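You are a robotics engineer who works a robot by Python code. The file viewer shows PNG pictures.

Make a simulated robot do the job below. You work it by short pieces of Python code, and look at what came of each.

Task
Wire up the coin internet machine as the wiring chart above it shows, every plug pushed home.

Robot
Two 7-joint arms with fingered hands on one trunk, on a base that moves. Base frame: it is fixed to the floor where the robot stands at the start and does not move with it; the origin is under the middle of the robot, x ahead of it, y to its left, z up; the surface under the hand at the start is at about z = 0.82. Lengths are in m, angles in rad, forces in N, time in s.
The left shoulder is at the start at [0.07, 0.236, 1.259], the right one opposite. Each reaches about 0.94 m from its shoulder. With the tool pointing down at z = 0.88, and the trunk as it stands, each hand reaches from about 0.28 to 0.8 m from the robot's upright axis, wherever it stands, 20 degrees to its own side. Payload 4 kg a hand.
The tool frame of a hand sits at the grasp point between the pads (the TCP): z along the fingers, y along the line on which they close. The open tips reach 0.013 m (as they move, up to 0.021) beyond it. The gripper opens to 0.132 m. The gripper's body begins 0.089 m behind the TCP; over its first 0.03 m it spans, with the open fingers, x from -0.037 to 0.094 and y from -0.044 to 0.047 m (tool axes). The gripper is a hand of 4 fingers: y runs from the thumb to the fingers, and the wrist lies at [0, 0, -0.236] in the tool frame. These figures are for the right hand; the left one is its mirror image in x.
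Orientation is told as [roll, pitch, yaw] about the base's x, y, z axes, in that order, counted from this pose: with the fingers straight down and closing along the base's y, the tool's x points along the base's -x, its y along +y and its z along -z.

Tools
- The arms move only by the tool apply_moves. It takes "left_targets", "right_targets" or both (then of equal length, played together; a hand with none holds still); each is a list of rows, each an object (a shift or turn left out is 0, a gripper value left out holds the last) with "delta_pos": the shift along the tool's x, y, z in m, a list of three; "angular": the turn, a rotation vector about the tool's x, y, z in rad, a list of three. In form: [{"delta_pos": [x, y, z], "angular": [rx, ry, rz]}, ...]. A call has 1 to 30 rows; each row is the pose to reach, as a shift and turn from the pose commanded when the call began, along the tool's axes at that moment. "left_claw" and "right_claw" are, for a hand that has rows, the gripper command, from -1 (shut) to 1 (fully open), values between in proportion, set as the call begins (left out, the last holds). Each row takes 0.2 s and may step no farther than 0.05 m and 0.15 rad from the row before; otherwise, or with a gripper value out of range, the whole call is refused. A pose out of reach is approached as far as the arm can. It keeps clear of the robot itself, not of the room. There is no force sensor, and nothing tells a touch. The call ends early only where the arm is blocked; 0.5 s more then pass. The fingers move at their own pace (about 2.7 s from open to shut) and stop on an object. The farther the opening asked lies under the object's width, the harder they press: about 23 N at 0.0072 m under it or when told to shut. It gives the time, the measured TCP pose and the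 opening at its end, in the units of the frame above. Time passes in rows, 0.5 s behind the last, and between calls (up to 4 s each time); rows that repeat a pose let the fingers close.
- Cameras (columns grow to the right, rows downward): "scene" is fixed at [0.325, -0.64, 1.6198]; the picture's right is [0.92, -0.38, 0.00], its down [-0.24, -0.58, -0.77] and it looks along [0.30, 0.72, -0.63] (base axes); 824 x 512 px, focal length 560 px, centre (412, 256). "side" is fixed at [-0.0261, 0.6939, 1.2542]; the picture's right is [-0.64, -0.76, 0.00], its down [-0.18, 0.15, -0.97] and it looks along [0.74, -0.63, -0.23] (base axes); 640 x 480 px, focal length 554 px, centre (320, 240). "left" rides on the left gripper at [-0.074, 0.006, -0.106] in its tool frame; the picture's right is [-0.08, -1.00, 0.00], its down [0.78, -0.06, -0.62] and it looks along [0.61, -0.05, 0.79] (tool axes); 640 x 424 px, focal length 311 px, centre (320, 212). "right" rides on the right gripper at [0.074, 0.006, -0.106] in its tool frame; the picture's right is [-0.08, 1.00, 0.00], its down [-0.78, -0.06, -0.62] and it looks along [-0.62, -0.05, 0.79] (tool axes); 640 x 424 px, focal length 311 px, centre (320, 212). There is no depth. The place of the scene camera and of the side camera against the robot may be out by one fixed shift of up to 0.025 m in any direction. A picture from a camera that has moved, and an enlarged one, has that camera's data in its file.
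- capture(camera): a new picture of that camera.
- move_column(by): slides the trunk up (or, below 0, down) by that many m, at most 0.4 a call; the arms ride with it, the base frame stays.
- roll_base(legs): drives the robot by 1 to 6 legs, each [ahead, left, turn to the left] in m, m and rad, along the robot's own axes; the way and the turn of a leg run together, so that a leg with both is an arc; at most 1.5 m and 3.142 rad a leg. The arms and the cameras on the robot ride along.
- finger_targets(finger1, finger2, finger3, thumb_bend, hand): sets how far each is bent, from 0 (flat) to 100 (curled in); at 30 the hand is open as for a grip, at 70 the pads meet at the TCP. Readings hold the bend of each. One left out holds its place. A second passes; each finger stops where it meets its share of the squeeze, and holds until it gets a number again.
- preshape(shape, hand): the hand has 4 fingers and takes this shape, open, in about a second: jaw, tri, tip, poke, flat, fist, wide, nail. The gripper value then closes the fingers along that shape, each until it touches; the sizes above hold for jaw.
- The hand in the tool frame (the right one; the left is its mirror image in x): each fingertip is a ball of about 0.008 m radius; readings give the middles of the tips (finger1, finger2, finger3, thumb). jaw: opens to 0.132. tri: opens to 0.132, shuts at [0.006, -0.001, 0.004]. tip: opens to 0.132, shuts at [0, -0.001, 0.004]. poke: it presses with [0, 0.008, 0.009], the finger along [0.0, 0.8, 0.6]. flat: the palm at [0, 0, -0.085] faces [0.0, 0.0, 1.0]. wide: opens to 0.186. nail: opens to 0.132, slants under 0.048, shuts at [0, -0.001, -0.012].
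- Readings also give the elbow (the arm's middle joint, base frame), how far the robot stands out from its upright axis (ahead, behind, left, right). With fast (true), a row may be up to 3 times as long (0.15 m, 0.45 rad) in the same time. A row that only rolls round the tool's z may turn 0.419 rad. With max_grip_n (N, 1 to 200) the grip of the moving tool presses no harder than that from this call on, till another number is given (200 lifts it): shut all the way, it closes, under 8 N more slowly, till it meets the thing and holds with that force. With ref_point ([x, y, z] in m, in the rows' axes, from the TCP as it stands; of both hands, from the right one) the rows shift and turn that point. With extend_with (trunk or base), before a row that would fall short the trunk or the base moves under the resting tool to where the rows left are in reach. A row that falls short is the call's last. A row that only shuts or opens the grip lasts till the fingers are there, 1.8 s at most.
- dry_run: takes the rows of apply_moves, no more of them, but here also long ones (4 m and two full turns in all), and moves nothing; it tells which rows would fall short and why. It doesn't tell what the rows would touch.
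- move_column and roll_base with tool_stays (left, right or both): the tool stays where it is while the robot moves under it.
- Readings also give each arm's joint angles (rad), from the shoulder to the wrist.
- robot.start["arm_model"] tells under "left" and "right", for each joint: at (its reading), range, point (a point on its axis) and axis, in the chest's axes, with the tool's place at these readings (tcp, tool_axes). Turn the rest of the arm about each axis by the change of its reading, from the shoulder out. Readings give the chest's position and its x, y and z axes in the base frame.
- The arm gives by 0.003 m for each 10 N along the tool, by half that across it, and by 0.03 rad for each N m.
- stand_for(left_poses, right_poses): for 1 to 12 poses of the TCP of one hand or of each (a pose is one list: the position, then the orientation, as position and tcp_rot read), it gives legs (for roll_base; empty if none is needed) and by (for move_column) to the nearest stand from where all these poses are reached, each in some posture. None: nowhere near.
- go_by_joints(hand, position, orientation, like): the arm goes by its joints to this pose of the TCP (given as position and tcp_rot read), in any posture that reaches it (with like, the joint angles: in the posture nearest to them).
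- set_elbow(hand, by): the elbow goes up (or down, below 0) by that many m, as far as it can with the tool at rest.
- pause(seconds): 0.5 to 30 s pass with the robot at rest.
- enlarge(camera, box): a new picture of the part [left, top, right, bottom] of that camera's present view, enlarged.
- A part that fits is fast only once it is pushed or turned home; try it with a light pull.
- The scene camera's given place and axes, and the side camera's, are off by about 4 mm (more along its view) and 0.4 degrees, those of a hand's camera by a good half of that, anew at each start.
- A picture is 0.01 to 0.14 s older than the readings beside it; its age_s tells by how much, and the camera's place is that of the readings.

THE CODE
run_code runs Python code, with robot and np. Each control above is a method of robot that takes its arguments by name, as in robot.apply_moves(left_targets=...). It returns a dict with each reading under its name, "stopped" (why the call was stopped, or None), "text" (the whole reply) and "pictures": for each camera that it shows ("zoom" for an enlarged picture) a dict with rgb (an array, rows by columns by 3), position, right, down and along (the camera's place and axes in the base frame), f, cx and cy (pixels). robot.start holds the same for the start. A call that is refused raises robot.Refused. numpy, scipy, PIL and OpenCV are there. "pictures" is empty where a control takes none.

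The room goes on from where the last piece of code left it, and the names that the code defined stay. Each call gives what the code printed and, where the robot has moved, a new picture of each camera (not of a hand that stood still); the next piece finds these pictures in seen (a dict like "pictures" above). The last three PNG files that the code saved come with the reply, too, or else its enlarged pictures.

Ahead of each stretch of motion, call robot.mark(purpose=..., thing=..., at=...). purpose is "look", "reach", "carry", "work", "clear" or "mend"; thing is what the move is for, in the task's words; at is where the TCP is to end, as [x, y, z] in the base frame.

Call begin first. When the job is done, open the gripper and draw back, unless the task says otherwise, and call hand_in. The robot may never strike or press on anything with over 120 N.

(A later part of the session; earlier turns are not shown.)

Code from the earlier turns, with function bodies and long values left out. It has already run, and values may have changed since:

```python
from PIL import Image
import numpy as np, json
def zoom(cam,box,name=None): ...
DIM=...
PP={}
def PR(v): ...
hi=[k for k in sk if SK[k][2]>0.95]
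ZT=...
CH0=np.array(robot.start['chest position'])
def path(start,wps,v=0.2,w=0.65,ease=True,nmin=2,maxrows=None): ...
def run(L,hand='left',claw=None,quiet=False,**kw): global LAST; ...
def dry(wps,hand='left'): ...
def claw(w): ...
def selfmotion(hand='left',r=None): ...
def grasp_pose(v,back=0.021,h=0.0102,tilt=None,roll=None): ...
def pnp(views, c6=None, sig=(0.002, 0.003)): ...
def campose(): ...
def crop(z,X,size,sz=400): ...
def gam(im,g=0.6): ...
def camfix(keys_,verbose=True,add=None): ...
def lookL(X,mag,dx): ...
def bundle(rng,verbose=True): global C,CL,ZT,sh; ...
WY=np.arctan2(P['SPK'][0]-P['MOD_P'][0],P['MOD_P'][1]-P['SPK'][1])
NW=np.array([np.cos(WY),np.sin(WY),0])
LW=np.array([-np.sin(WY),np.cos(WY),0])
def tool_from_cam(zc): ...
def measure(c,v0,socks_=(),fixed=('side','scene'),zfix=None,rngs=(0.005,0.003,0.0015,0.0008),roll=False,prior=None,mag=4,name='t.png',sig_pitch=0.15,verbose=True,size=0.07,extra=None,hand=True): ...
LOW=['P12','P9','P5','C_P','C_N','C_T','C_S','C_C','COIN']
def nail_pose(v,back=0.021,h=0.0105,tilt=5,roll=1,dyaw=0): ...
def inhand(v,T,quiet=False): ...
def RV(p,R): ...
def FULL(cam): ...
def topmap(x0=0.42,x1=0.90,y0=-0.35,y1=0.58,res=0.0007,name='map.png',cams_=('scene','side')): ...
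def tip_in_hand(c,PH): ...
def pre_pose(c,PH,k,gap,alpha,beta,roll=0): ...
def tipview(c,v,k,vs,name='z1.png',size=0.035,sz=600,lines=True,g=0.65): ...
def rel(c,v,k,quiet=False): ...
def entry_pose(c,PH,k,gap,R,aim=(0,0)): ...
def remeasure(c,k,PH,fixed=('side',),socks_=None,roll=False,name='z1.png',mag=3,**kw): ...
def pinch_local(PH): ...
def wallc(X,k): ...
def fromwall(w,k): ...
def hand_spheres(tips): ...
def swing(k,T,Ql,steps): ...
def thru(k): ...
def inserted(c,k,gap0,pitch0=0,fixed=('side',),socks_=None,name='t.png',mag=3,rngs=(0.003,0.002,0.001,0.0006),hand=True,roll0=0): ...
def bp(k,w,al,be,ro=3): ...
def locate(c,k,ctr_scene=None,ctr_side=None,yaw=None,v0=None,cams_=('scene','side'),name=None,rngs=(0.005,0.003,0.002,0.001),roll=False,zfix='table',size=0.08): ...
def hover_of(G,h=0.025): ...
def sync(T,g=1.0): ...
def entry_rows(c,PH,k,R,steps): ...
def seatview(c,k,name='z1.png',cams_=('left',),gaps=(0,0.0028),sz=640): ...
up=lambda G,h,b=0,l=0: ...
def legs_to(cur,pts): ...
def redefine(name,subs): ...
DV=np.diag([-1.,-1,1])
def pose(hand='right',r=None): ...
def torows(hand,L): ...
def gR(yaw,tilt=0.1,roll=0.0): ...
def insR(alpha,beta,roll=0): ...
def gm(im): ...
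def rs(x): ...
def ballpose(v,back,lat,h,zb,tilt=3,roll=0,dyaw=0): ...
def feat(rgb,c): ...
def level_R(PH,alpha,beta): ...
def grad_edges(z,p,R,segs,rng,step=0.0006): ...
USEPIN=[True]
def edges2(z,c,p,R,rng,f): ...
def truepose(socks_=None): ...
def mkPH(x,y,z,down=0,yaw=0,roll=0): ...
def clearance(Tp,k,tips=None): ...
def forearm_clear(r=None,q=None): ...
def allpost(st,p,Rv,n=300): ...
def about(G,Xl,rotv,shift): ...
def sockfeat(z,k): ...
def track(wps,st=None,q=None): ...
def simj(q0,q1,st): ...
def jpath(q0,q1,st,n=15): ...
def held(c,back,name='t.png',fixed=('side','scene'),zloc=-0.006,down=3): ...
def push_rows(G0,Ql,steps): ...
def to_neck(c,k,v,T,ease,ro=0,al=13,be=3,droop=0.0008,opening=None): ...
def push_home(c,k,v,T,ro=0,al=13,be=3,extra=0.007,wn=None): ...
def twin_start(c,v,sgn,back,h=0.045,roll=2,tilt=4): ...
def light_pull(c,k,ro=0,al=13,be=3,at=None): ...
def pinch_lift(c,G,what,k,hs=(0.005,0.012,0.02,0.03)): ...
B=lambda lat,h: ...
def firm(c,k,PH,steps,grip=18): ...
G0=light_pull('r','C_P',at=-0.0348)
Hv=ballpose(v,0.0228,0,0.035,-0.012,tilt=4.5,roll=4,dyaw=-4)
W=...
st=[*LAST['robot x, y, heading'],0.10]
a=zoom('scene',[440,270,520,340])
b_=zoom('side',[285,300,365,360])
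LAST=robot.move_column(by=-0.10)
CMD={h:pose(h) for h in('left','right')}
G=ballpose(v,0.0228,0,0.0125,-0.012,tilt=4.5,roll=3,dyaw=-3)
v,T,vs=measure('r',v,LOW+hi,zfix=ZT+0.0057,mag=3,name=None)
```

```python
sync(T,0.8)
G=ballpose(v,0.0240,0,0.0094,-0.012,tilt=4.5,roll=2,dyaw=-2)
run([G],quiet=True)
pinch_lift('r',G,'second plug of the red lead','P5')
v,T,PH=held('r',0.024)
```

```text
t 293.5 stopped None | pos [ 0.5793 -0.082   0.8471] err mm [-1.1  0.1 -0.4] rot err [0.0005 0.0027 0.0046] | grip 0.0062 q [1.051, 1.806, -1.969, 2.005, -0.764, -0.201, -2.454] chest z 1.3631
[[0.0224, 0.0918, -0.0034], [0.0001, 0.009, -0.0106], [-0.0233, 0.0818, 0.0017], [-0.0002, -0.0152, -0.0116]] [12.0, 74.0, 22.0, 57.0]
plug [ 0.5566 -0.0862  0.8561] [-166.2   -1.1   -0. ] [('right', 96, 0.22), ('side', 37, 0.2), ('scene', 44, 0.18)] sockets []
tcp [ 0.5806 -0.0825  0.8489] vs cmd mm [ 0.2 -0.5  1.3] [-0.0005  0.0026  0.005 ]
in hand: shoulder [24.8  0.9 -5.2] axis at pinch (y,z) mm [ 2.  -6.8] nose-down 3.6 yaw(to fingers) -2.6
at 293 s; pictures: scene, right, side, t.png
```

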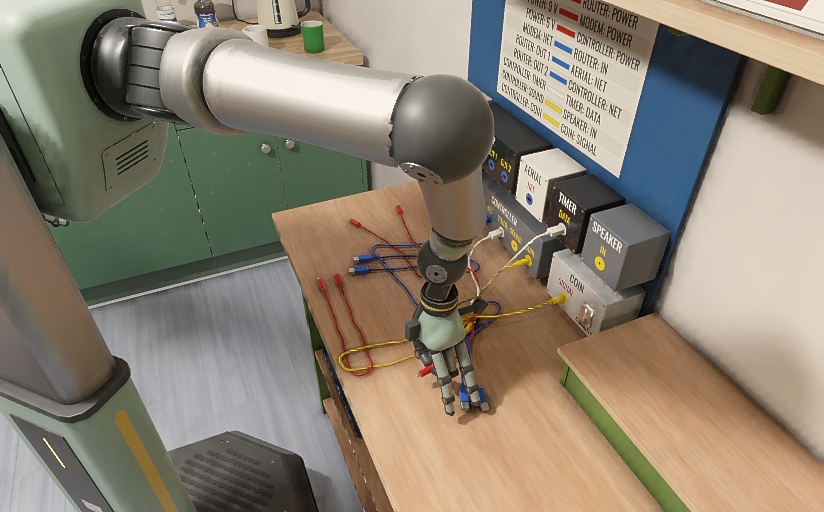

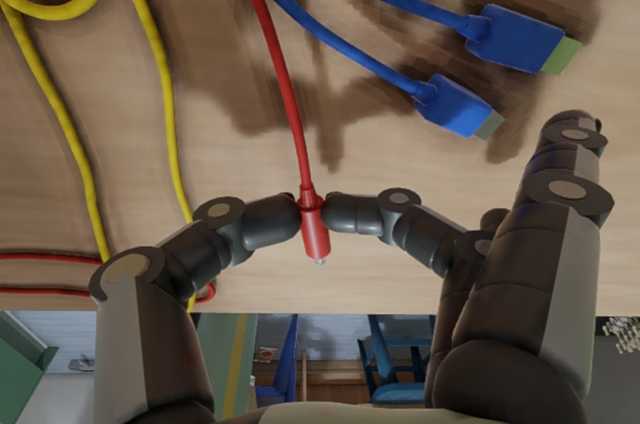

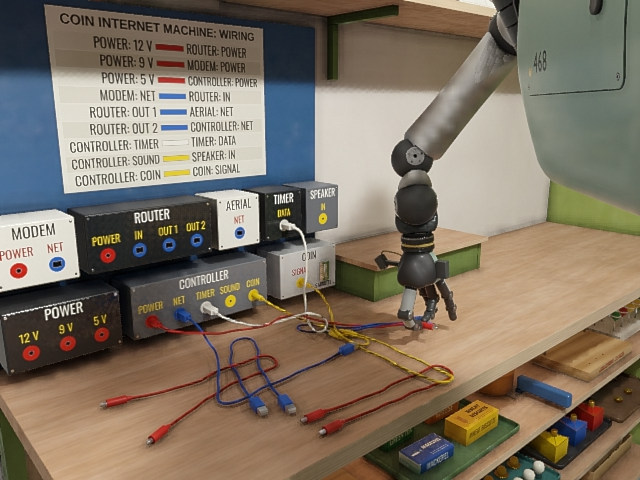

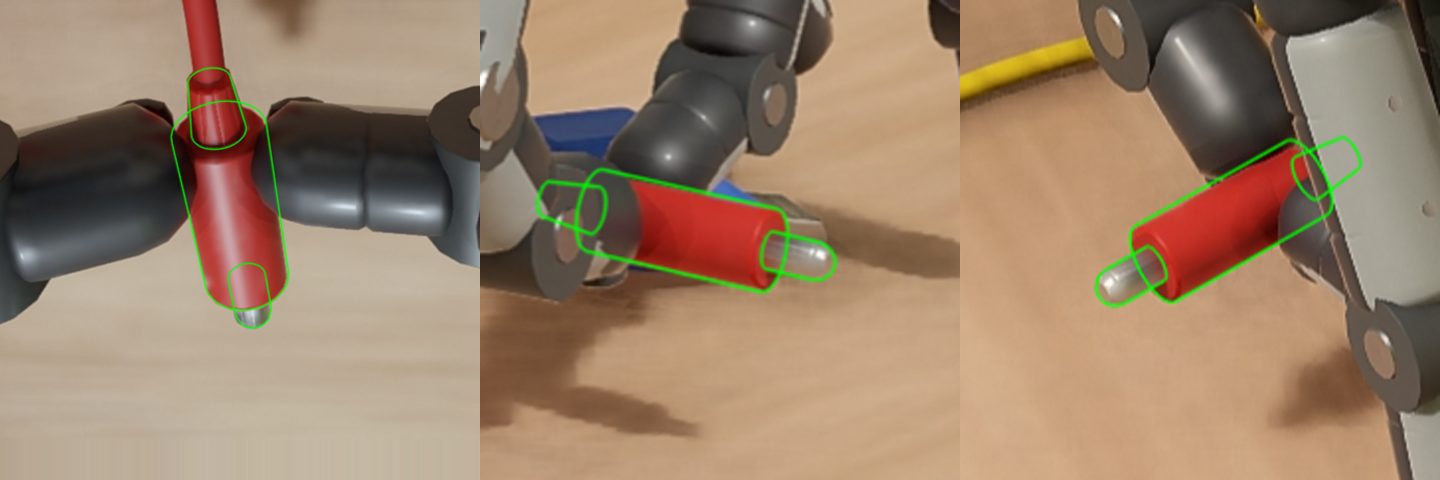

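```python
PRE=entry_pose('r',PH,'P5',0.009,insR(8,3,0))
W=[(np.array([0.578,-0.035,0.90]),gR(np.radians(172),0.08)),(np.array([0.58,0.06,0.955]),gR(np.radians(135),0.08)),(np.array([0.60,0.19,0.975]),gR(np.radians(100),0.09)),(np.array([0.65,0.31,0.97]),gR(np.radians(65),0.1))]
print(dry(W+[up(PRE,0.03,0.05),PRE],'right')[:300])
robot.mark(purpose='carry',thing='second plug of the red lead, to POWER 5 V socket',at=PRE[0].tolist())
run(path(CMD['right'],W,v=0.12,w=0.6))
```

```text
every row is in reach
right fingertips at the last pose, as now bent (base frame): [[0.794, 0.491, 0.864], [0.822, 0.41, 0.875], [0.841, 0.485, 0.867], [0.824, 0.386, 0.876]]
t 298.4 stopped None | pos [0.6473 0.3102 0.9709] err mm [-2.7  0.2  0.9] rot err [ 0.0045 -0.0021  0.0045] | grip 0.0058 q [1.431, 1.037, -1.641, 1.904, -1.321, -0.182, 0.506] chest z 1.3622
at 298 s; pictures: scene, right, side
```

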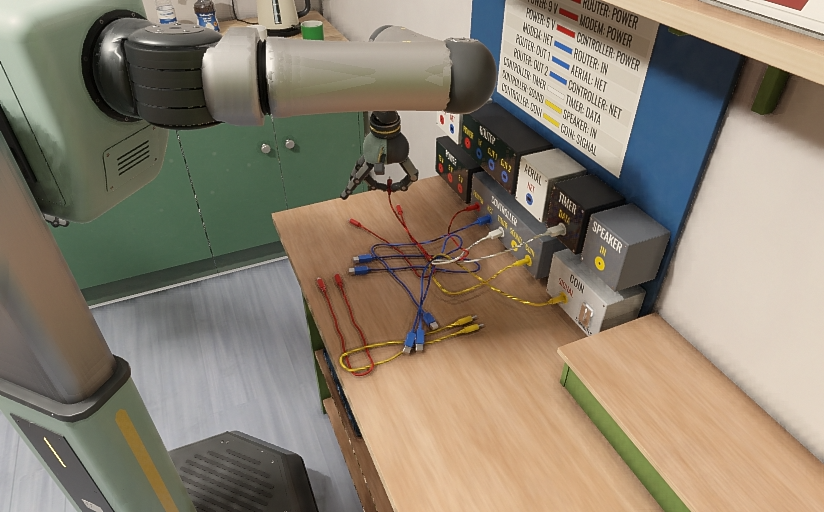

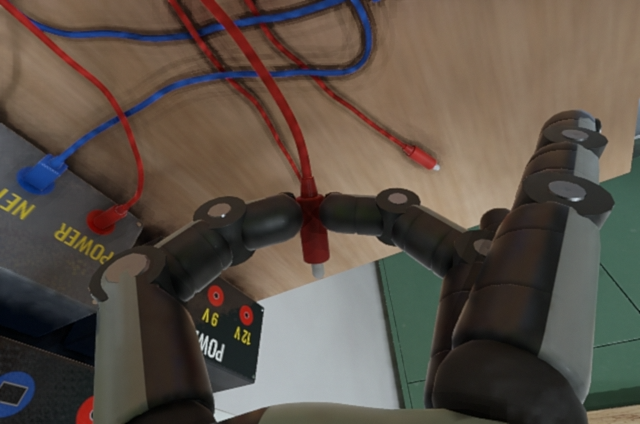

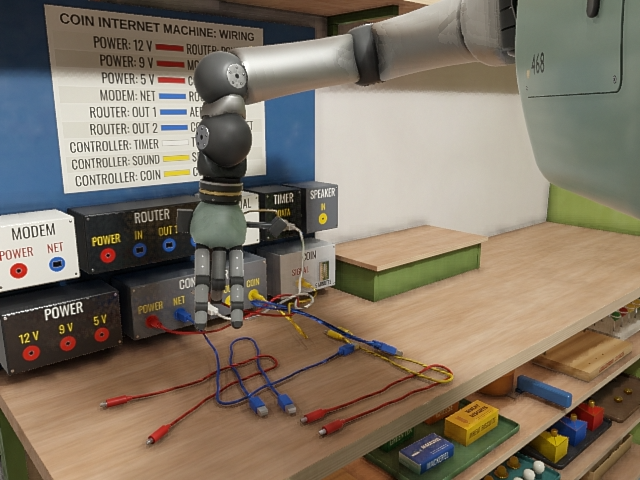

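```python
a=zoom('scene',[385,205,565,325]);b_=zoom('side',[215,255,375,375]);c_=zoom('scene',[410,238,470,298])
Image.fromarray(gam(a['rgb'],0.75)).save('a.png');Image.fromarray(gam(b_['rgb'],0.75)).save('b.png');Image.fromarray(gam(c_['rgb'],0.7)).save('c.png')
```

```text
at 298 s; pictures: a.png, b.png, c.png
```

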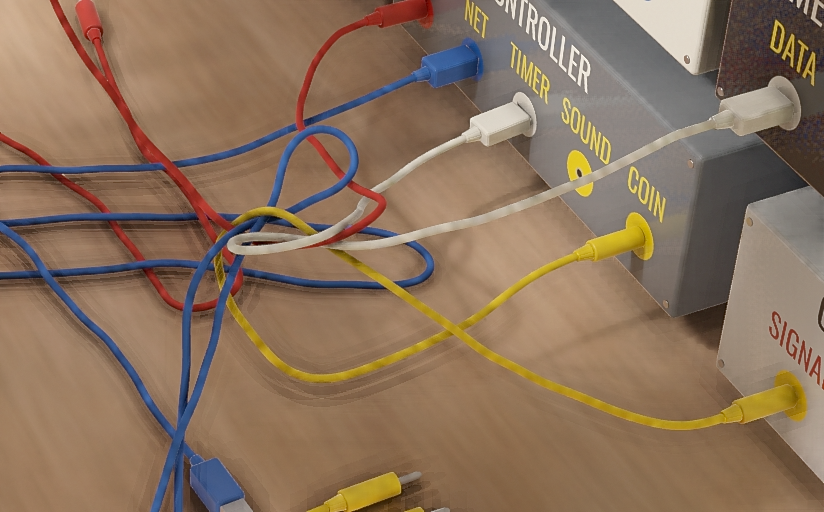

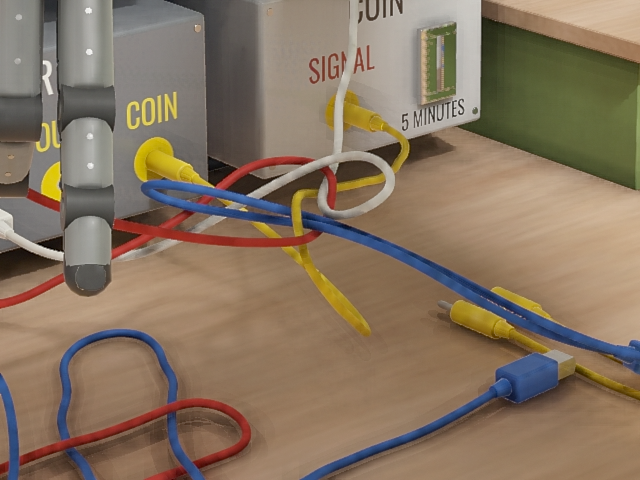

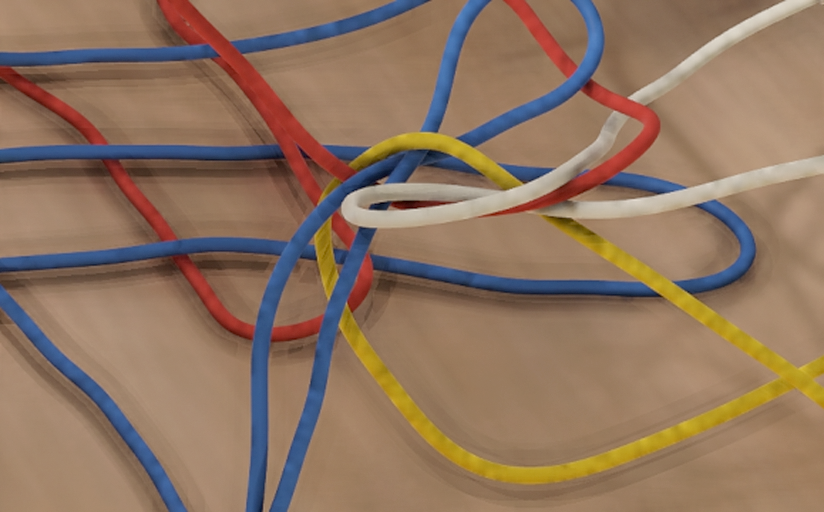

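```python
W=[(np.array([0.735,0.345,0.94]),gR(np.radians(35),0.12)),up(PRE,0.012,0.025),PRE]
run(path(CMD['right'],W,v=0.09,w=0.5))
v,T,PH=remeasure('r','P5',PH,fixed=('side','scene'),rngs=(0.004,0.003,0.002,0.001,0.0006))
print(LAST['right_fingertips'])
```

```text
t 302.5 stopped None | pos [0.8252 0.4017 0.8642] err mm [-2.1  1.9  2. ] rot err [ 0.0032 -0.0031  0.0046] | grip 0.0054 q [1.286, 0.464, -1.66, 0.632, -1.145, -0.089, 0.902] chest z 1.3622
plug [0.8474 0.4009 0.8774] [  8.2 -26.7   0. ] [('right', 91, 0.14), ('side', 28, 0.16), ('scene', 13, 0.34)] sockets ['P5', 'C_N']
tcp [0.8248 0.3996 0.8639] vs cmd mm [-2.5 -0.2  1.7] [ 0.0027 -0.0036  0.0037]
in hand: shoulder [ 24.3   0.5 -10.1] axis at pinch (y,z) mm [ 2.  -1.9] nose-down -18.5 yaw(to fingers) -3.6
tip gap 13.8  tip off (left,up) -0.55 9.59 | axis hits wall at (left,up) 1.13 16.57 | shoulder gap 22.6 | nose-up 26.7 left 6.9 roll 0.0
[[0.0224, 0.0918, -0.0034], [0.0001, 0.009, -0.0106], [-0.0233, 0.0818, 0.0017], [-0.0002, -0.0133, -0.012]]
at 302 s; pictures: scene, right, side, z1.png
```

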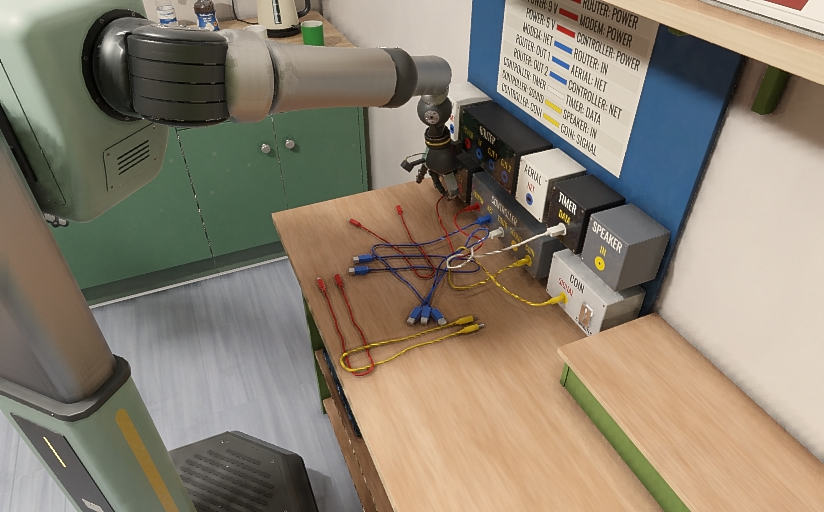

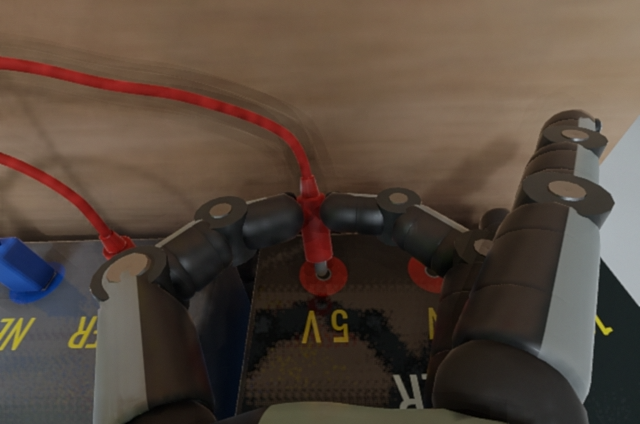

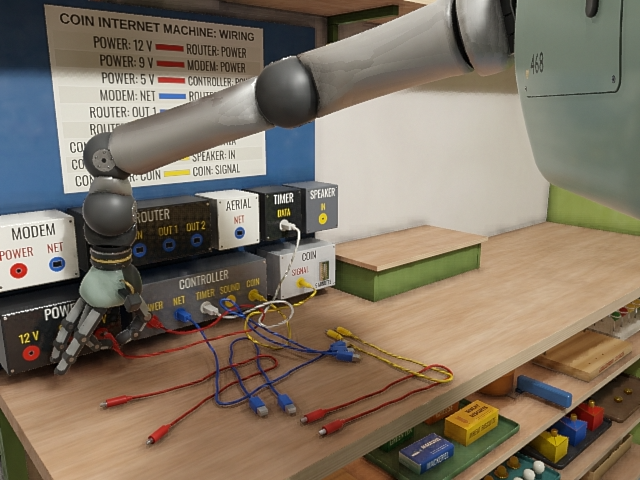

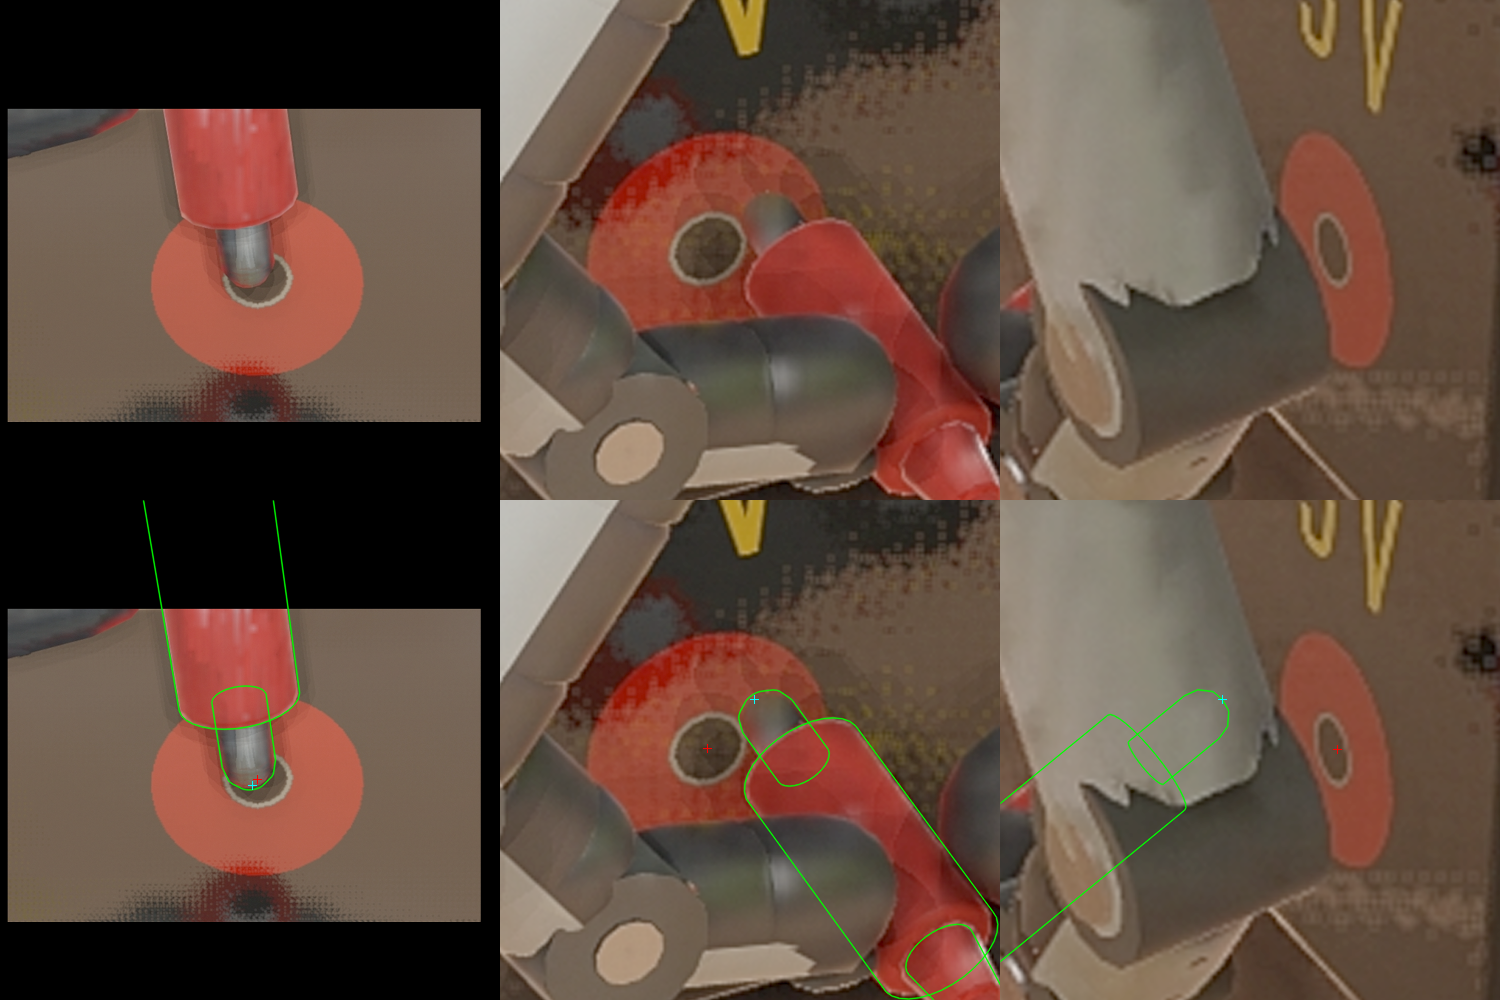

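```python
sync(T,0.8)
R=insR(8,3.5,0)
def sph(c,PH): return PH[0]+PH[1][:,0]*(DIM[c][3]-DIM[c][4]/2)
S_=sph('r',PH)
L=[(fromwall(w,'P5')-R@S_,R) for w in([-0.0135,0,0.004],[-0.010,0,0.0008],[-0.0065,0,0],[-0.004,0,0],[-0.002,0,0],[-0.0008,0,0])]
print([float(np.round(clearance(l,'P5')[0]*1e3,1)) for l in L],[np.round(l[0],4) for l in L[-1:]])
tips=np.array(LAST['right_fingertips']);print('lowest tip over bench',min((L[-1][0]+(L[-1][1]@DV)@t)[2] for t in tips)-ZT)
robot.mark(purpose='work',thing='enter the red plug into POWER 5 V socket',at=L[-1][0].tolist())
run(L[:4])
v,T,PH=remeasure('r','P5',PH,fixed=('side','scene'))
p_,R_=PR(v);print('sphere',np.round(wallc(p_+R_[:,0]*0.00725,'P5')*1e3,2))
```

```text
[14.6, 11.1, 7.6, 5.1, 3.1, 1.9] [array([0.8402, 0.4006, 0.8556])]
lowest tip over bench 0.03581987485537341
t 304.5 stopped None | pos [0.835  0.4016 0.8547] err mm [-2.   1.  -0.9] rot err [0.0017 0.0038 0.0007] | grip 0.0054 q [1.278, 0.365, -1.703, 0.412, -1.124, 0.005, 0.805] chest z 1.3622
plug [0.8584 0.4021 0.8697] [  8.5 -27.2   0. ] [('right', 92, 0.11), ('side', 35, 0.16), ('scene', 15, 0.27)] sockets ['P5']
tcp [0.8354 0.4007 0.8564] vs cmd mm [-1.6  0.1  0.8] [0.001  0.0022 0.0002]
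in hand: shoulder [ 24.7   0.5 -10. ] axis at pinch (y,z) mm [ 2.  -1.3] nose-down -19.4 yaw(to fingers) -3.5
tip gap 2.8  tip off (left,up) 0.43 2.00 | axis hits wall at (left,up) 0.78 3.44 | shoulder gap 11.6 | nose-up 27.2 left 7.2 roll 0.0
sphere [-5.21  0.12  0.74]
at 304 s; pictures: scene, right, side, z1.png
```

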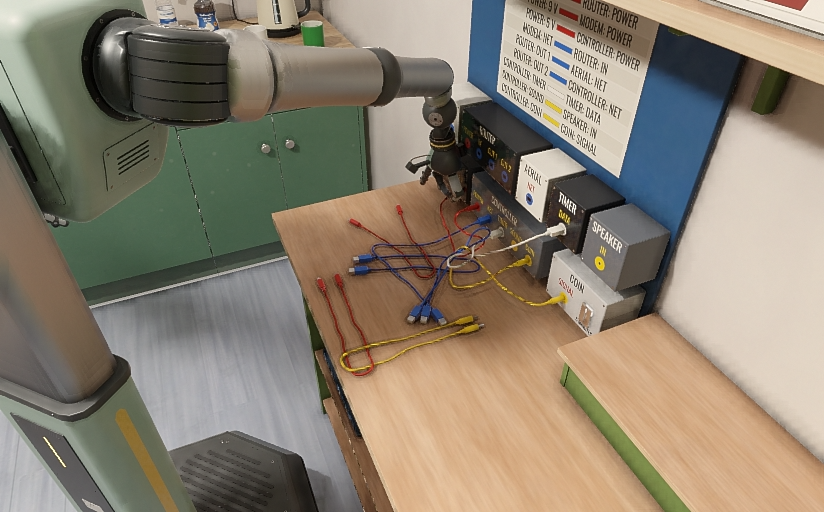

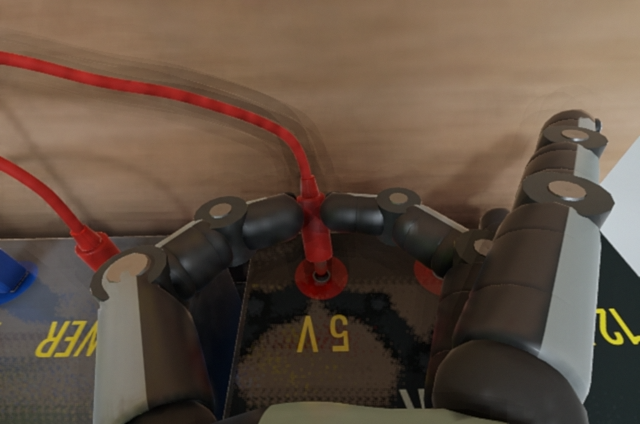

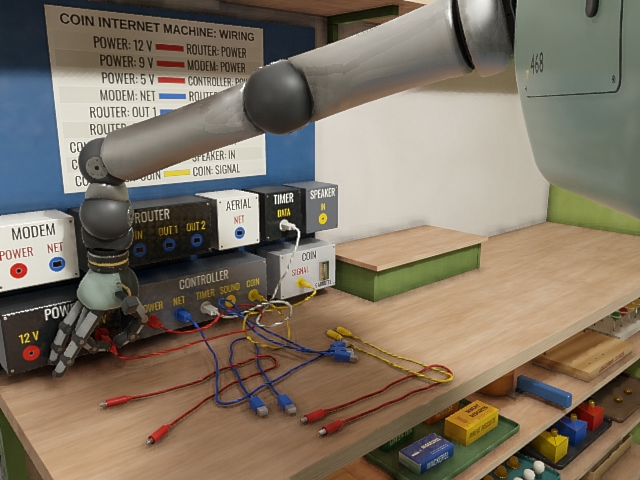

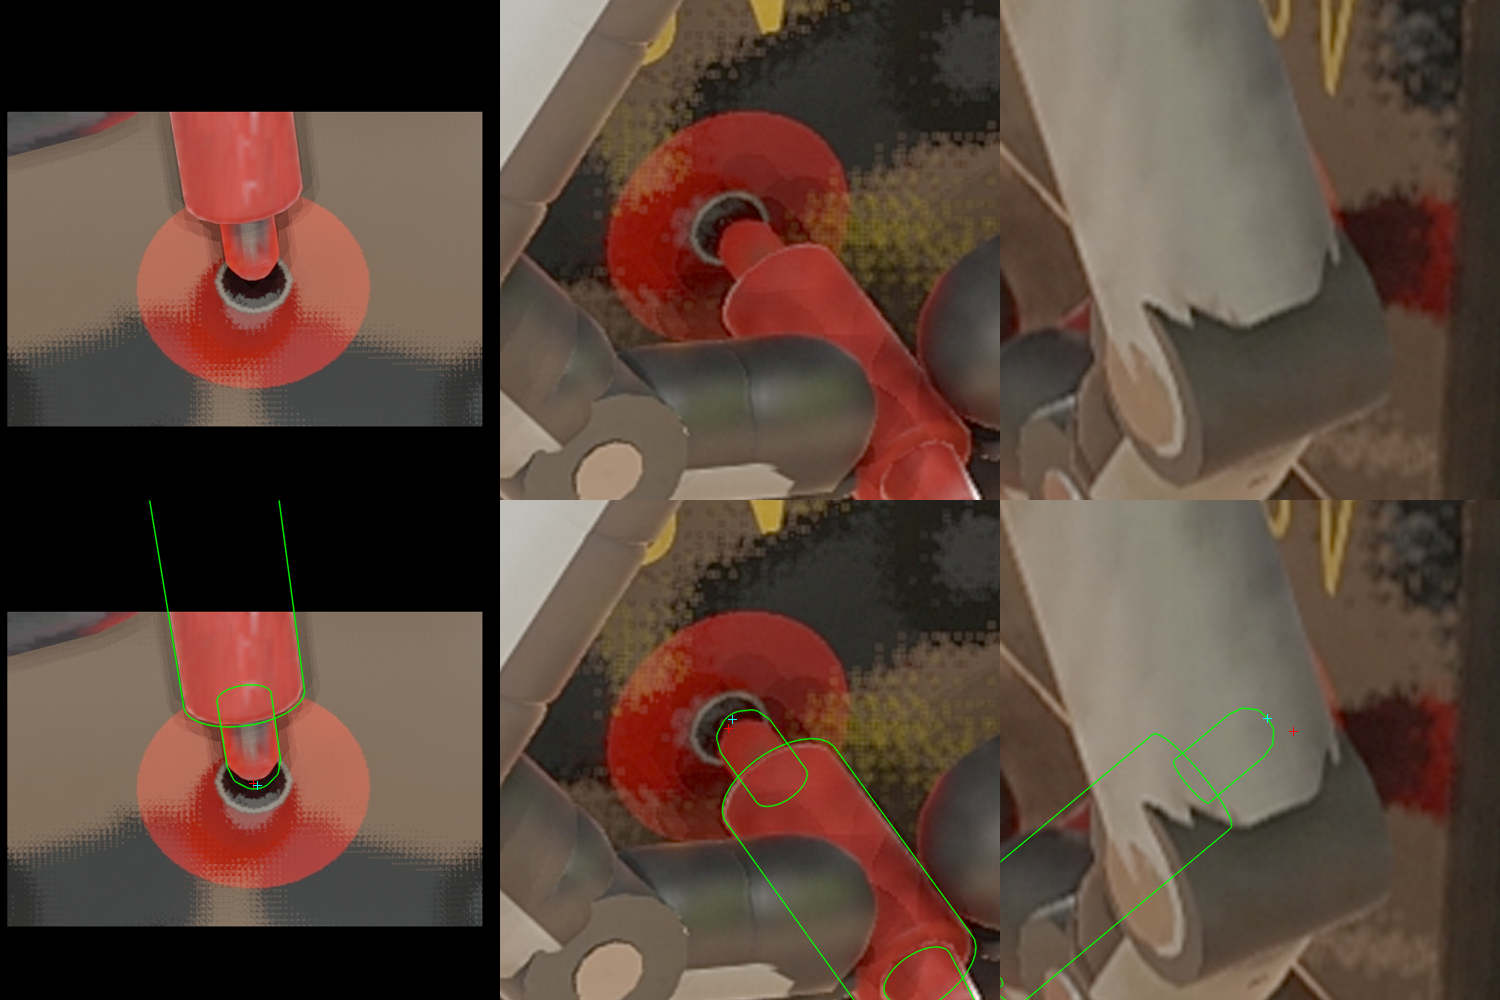

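```python
sync(T,0.9)
S_=sph('r',PH)-PH[1][:,0]*0.0006
L=[(fromwall(w,'P5')-R@S_,R) for w in([-0.003,0,0],[-0.0012,0,0],[0.0,0,0])]
Ql=pinch_local(PH);d=R@(Ql-S_);d=np.array([d@NW,d@LW,d[2]]);r_=np.linalg.norm(d);print(d,r_)
def lever(s,extra):
    w=d.copy();w[1:]*=(1-s);w[0]=-np.sqrt(r_**2-w[1]**2-w[2]**2)+extra
    return fromwall(w,'P5')-R@Ql,R
L+=[lever(s,0.0004) for s in(0.12,0.28,0.45,0.6)]
print([float(np.round(clearance(l,'P5')[0]*1e3,1)) for l in L]);print(dry(L,'right')[:80])
run(L)
USEPIN[0]=False
PHn=mkPH(24.3,0.8,-7.0,down=-4,yaw=-1.5)
v,T,PH2=remeasure('r','P5',PHn,fixed=('side','scene'),rngs=(0.004,0.003,0.002,0.001,0.0006))
USEPIN[0]=True
p_,R_=PR(v);print('sphere',np.round(wallc(p_+R_[:,0]*0.00725,'P5')*1e3,2))
```

```text
[-0.029  -0.0037 -0.0151] 0.03289046184333924
[3.9, 2.1, 0.9, 1.4, 2.4, 3.3, 3.8]
every row is in reach
right fingertips at the last pose, as now bent (base frame
t 306.1 stopped None | pos [0.8392 0.4032 0.8647] err mm [ 1.   0.3 -0.3] rot err [0.0017 0.0038 0.0007] | grip 0.0043 q [1.323, 0.363, -1.861, 0.456, -1.096, 0.12, 0.902] chest z 1.3632
plug [0.8609 0.4028 0.8721] [  4.2 -13.7   0. ] [('right', 68, 0.17), ('side', 23, 0.26), ('scene', 13, 0.23)] sockets ['P5']
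tcp [0.8383 0.4033 0.8651] vs cmd mm [0.2 0.4 0.1] [ 0.0013  0.0028 -0.0003]
in hand: shoulder [23.2  2.4 -3.9] axis at pinch (y,z) mm [ 2.2 -1.5] nose-down -5.9 yaw(to fingers) 0.6
tip gap -0.6  tip off (left,up) 0.40 2.17 | axis hits wall at (left,up) 0.37 2.03 | shoulder gap 9.1 | nose-up 13.7 left 2.9 roll 0.0
sphere [-2.08  0.27  1.52]
at 306 s; pictures: scene, right, side, z1.png
```

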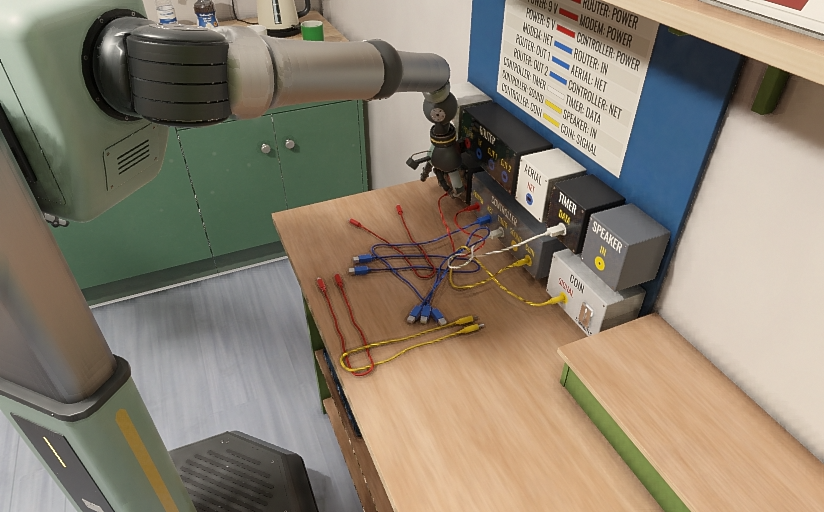

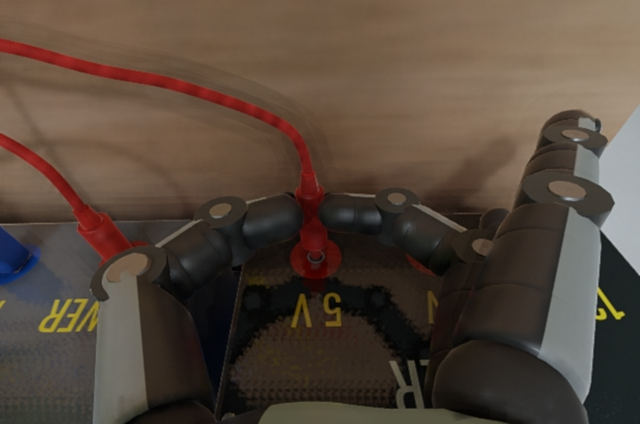

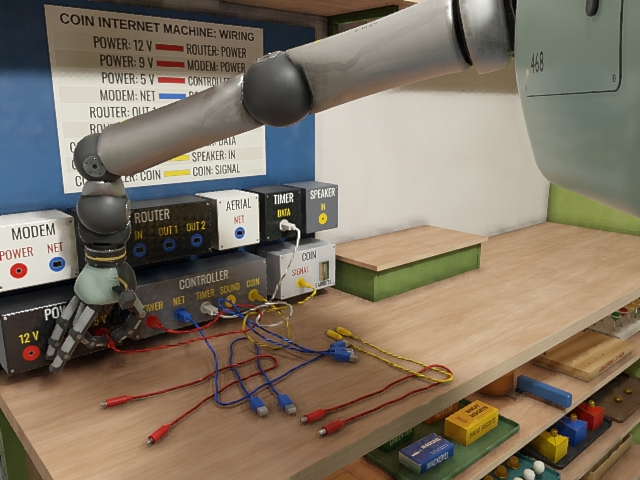

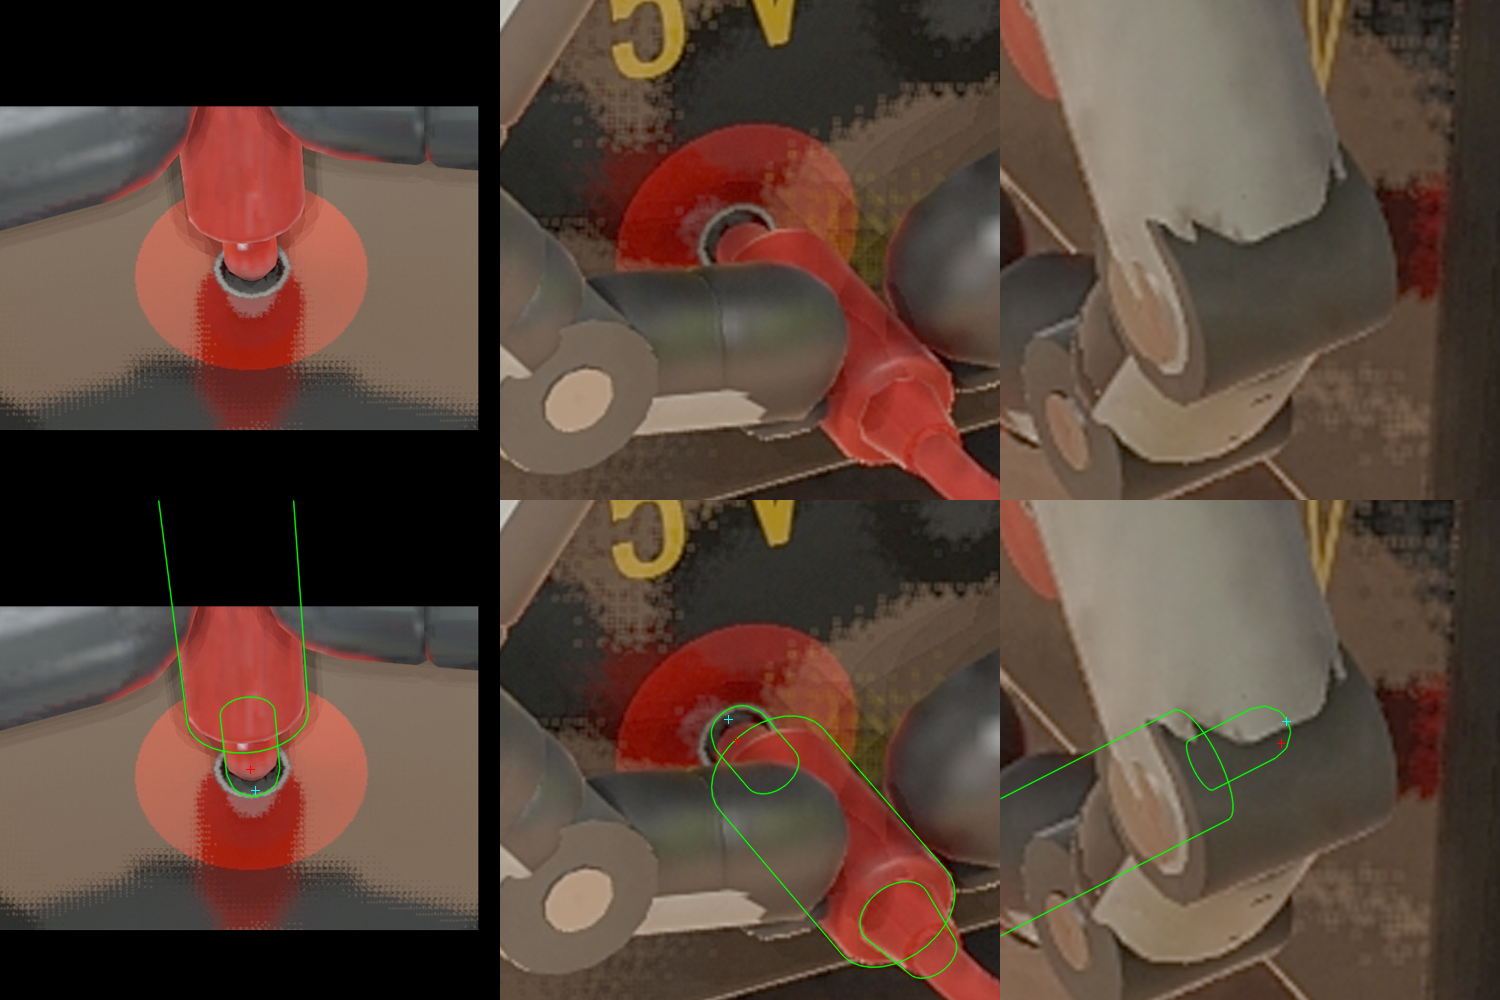

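```python
USEPIN[0]=False
v0=np.r_[fromwall([-0.0093,-0.0003,-0.0017],'P5'),WY+np.radians(2.5),np.radians(-10),0]
v,T,vs=measure('r',v0,LOW+hi,('side',),mag=3,rngs=(0.001,0.0007,0.0005),sig_pitch=0.3,name=None,prior=thru('P5'))
PH2=inhand(v,T);rel('r',v,'P5');tipview('r',v,'P5',vs,'z1.png',size=0.06,sz=600)
USEPIN[0]=True
print(LAST['right_fingertips'],LAST['right_grip_width'])
```

```text
plug [0.8618 0.4025 0.8709] [  4.2 -12.1   0. ] [('right', 69, 0.21), ('side', 23, 0.16)] sockets ['P5']
tcp [0.8389 0.4031 0.8647] vs cmd mm [ 0.7  0.2 -0.3] [0.001  0.0029 0.0009]
in hand: shoulder [23.4  2.5 -3. ] axis at pinch (y,z) mm [ 2.3 -1.2] nose-down -4.3 yaw(to fingers) 0.7
tip gap -1.5  tip off (left,up) 0.11 0.69 | axis hits wall at (left,up) 0.03 0.36 | shoulder gap 8.2 | nose-up 12.1 left 2.9 roll 0.0
[[0.0224, 0.0918, -0.0034], [0.0001, 0.009, -0.0106], [-0.0233, 0.0818, 0.0017], [-0.0002, -0.0133, -0.012]] 0.0043
at 306 s; pictures: z1.png
```

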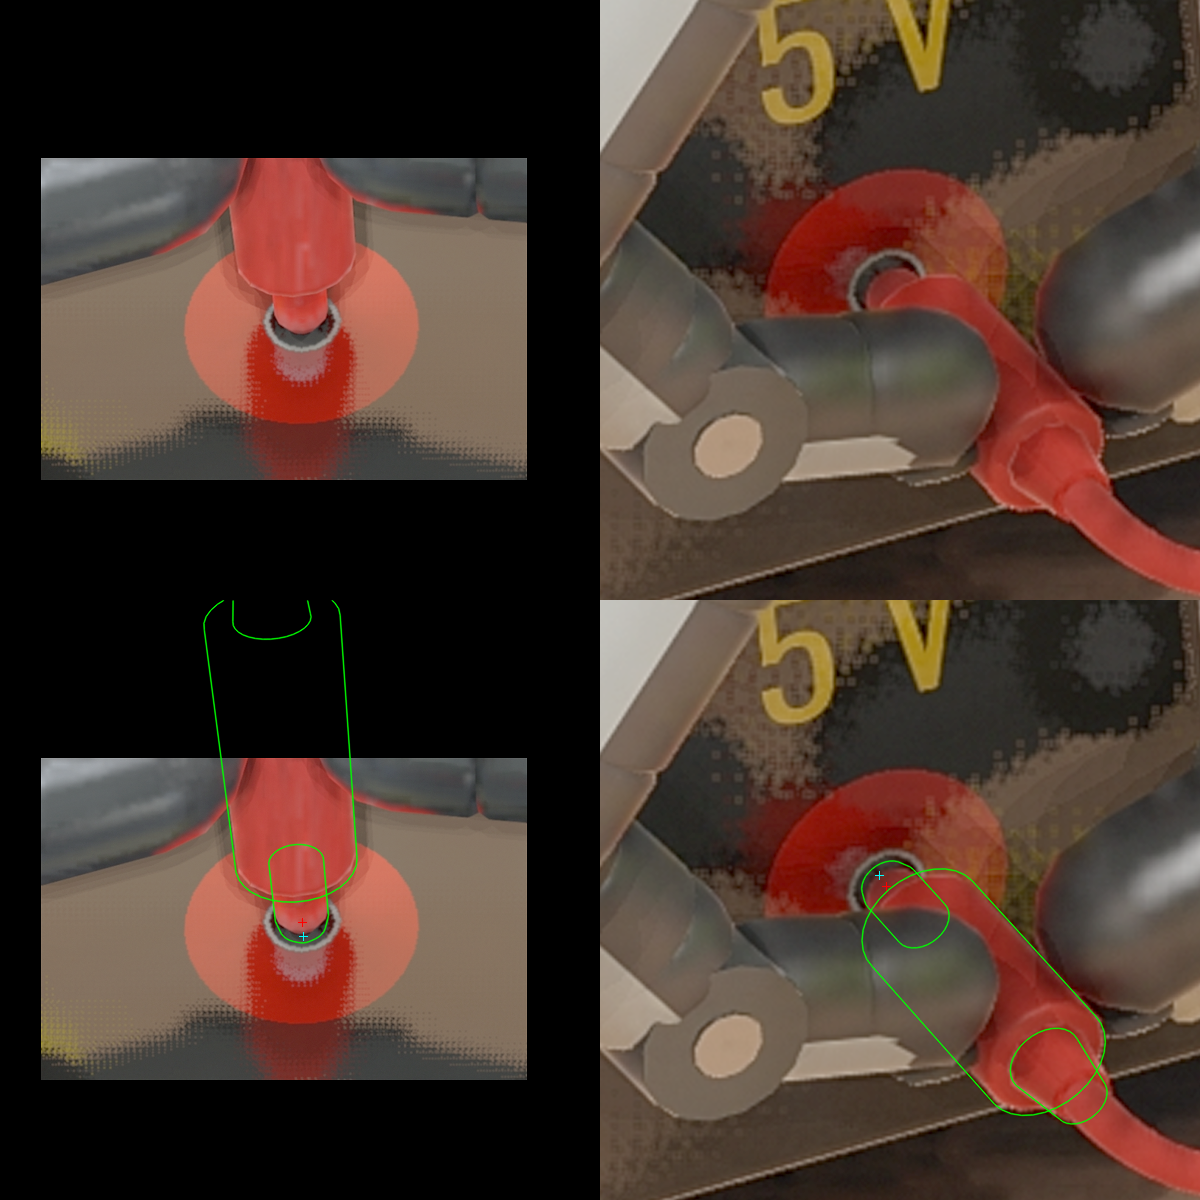

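```python
Ql=pinch_local(PH2);print('pinch',np.round(wallc(T[0]+T[1]@Ql,'P5')*1e3,1))
L=push_rows(CMD['right'],Ql,[(0.0004,0.0003,0.0016,0.2,0),(0.0009,0.0006,0.0033,0.5,0),(0.0015,0.0008,0.0048,0.8,0),(0.0024,0.0009,0.0056,1.1,0)])
print([float(np.round(clearance(l,'P5')[0]*1e3,1)) for l in L])
run(L)
USEPIN[0]=False
v0=np.r_[fromwall([-0.0075,-0.0001,-0.0003],'P5'),WY+np.radians(1.5),np.radians(-2.5),0]
v,T,vs=measure('r',v0,LOW+hi,('side',),mag=3,rngs=(0.002,0.0012,0.0008,0.0005),sig_pitch=0.3,name=None,prior=thru('P5'))
PH2=inhand(v,T);rel('r',v,'P5');tipview('r',v,'P5',vs,'z1.png',size=0.06,sz=600)
USEPIN[0]=True
print(LAST['right_fingertips'],LAST['right_grip_width'])
```

```text
pinch [-31.1  -1.5  -6.3]
[3.8, 3.8, 3.7, 3.2]
t 307.2 stopped None | pos [0.8401 0.4041 0.8693] err mm [-0.5  0.2 -1.3] rot err [-0.0003  0.0058 -0.0017] | grip 0.0041 q [1.333, 0.391, -1.843, 0.513, -1.1, 0.079, 0.922] chest z 1.3632
plug [0.8626 0.4025 0.8718] [ 4.  -3.6 -0. ] [('right', 49, 0.22), ('side', 21, 0.09)] sockets ['P5']
tcp [0.8396 0.4034 0.8703] vs cmd mm [-1.  -0.4 -0.3] [-0.0004  0.0069 -0.0021]
in hand: shoulder [22.8  2.8  1.9] axis at pinch (y,z) mm [ 2.6 -0.1] nose-down 5.1 yaw(to fingers) 0.6
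tip gap -2.6  tip off (left,up) 0.07 0.22 | axis hits wall at (left,up) -0.06 0.06 | shoulder gap 7.4 | nose-up 3.6 left 2.7 roll -0.0
[[0.0224, 0.0918, -0.0034], [0.0, 0.0086, -0.0108], [-0.0233, 0.0818, 0.0017], [-0.0002, -0.0133, -0.012]] 0.0041
at 307 s; pictures: scene, right, side, z1.png
```

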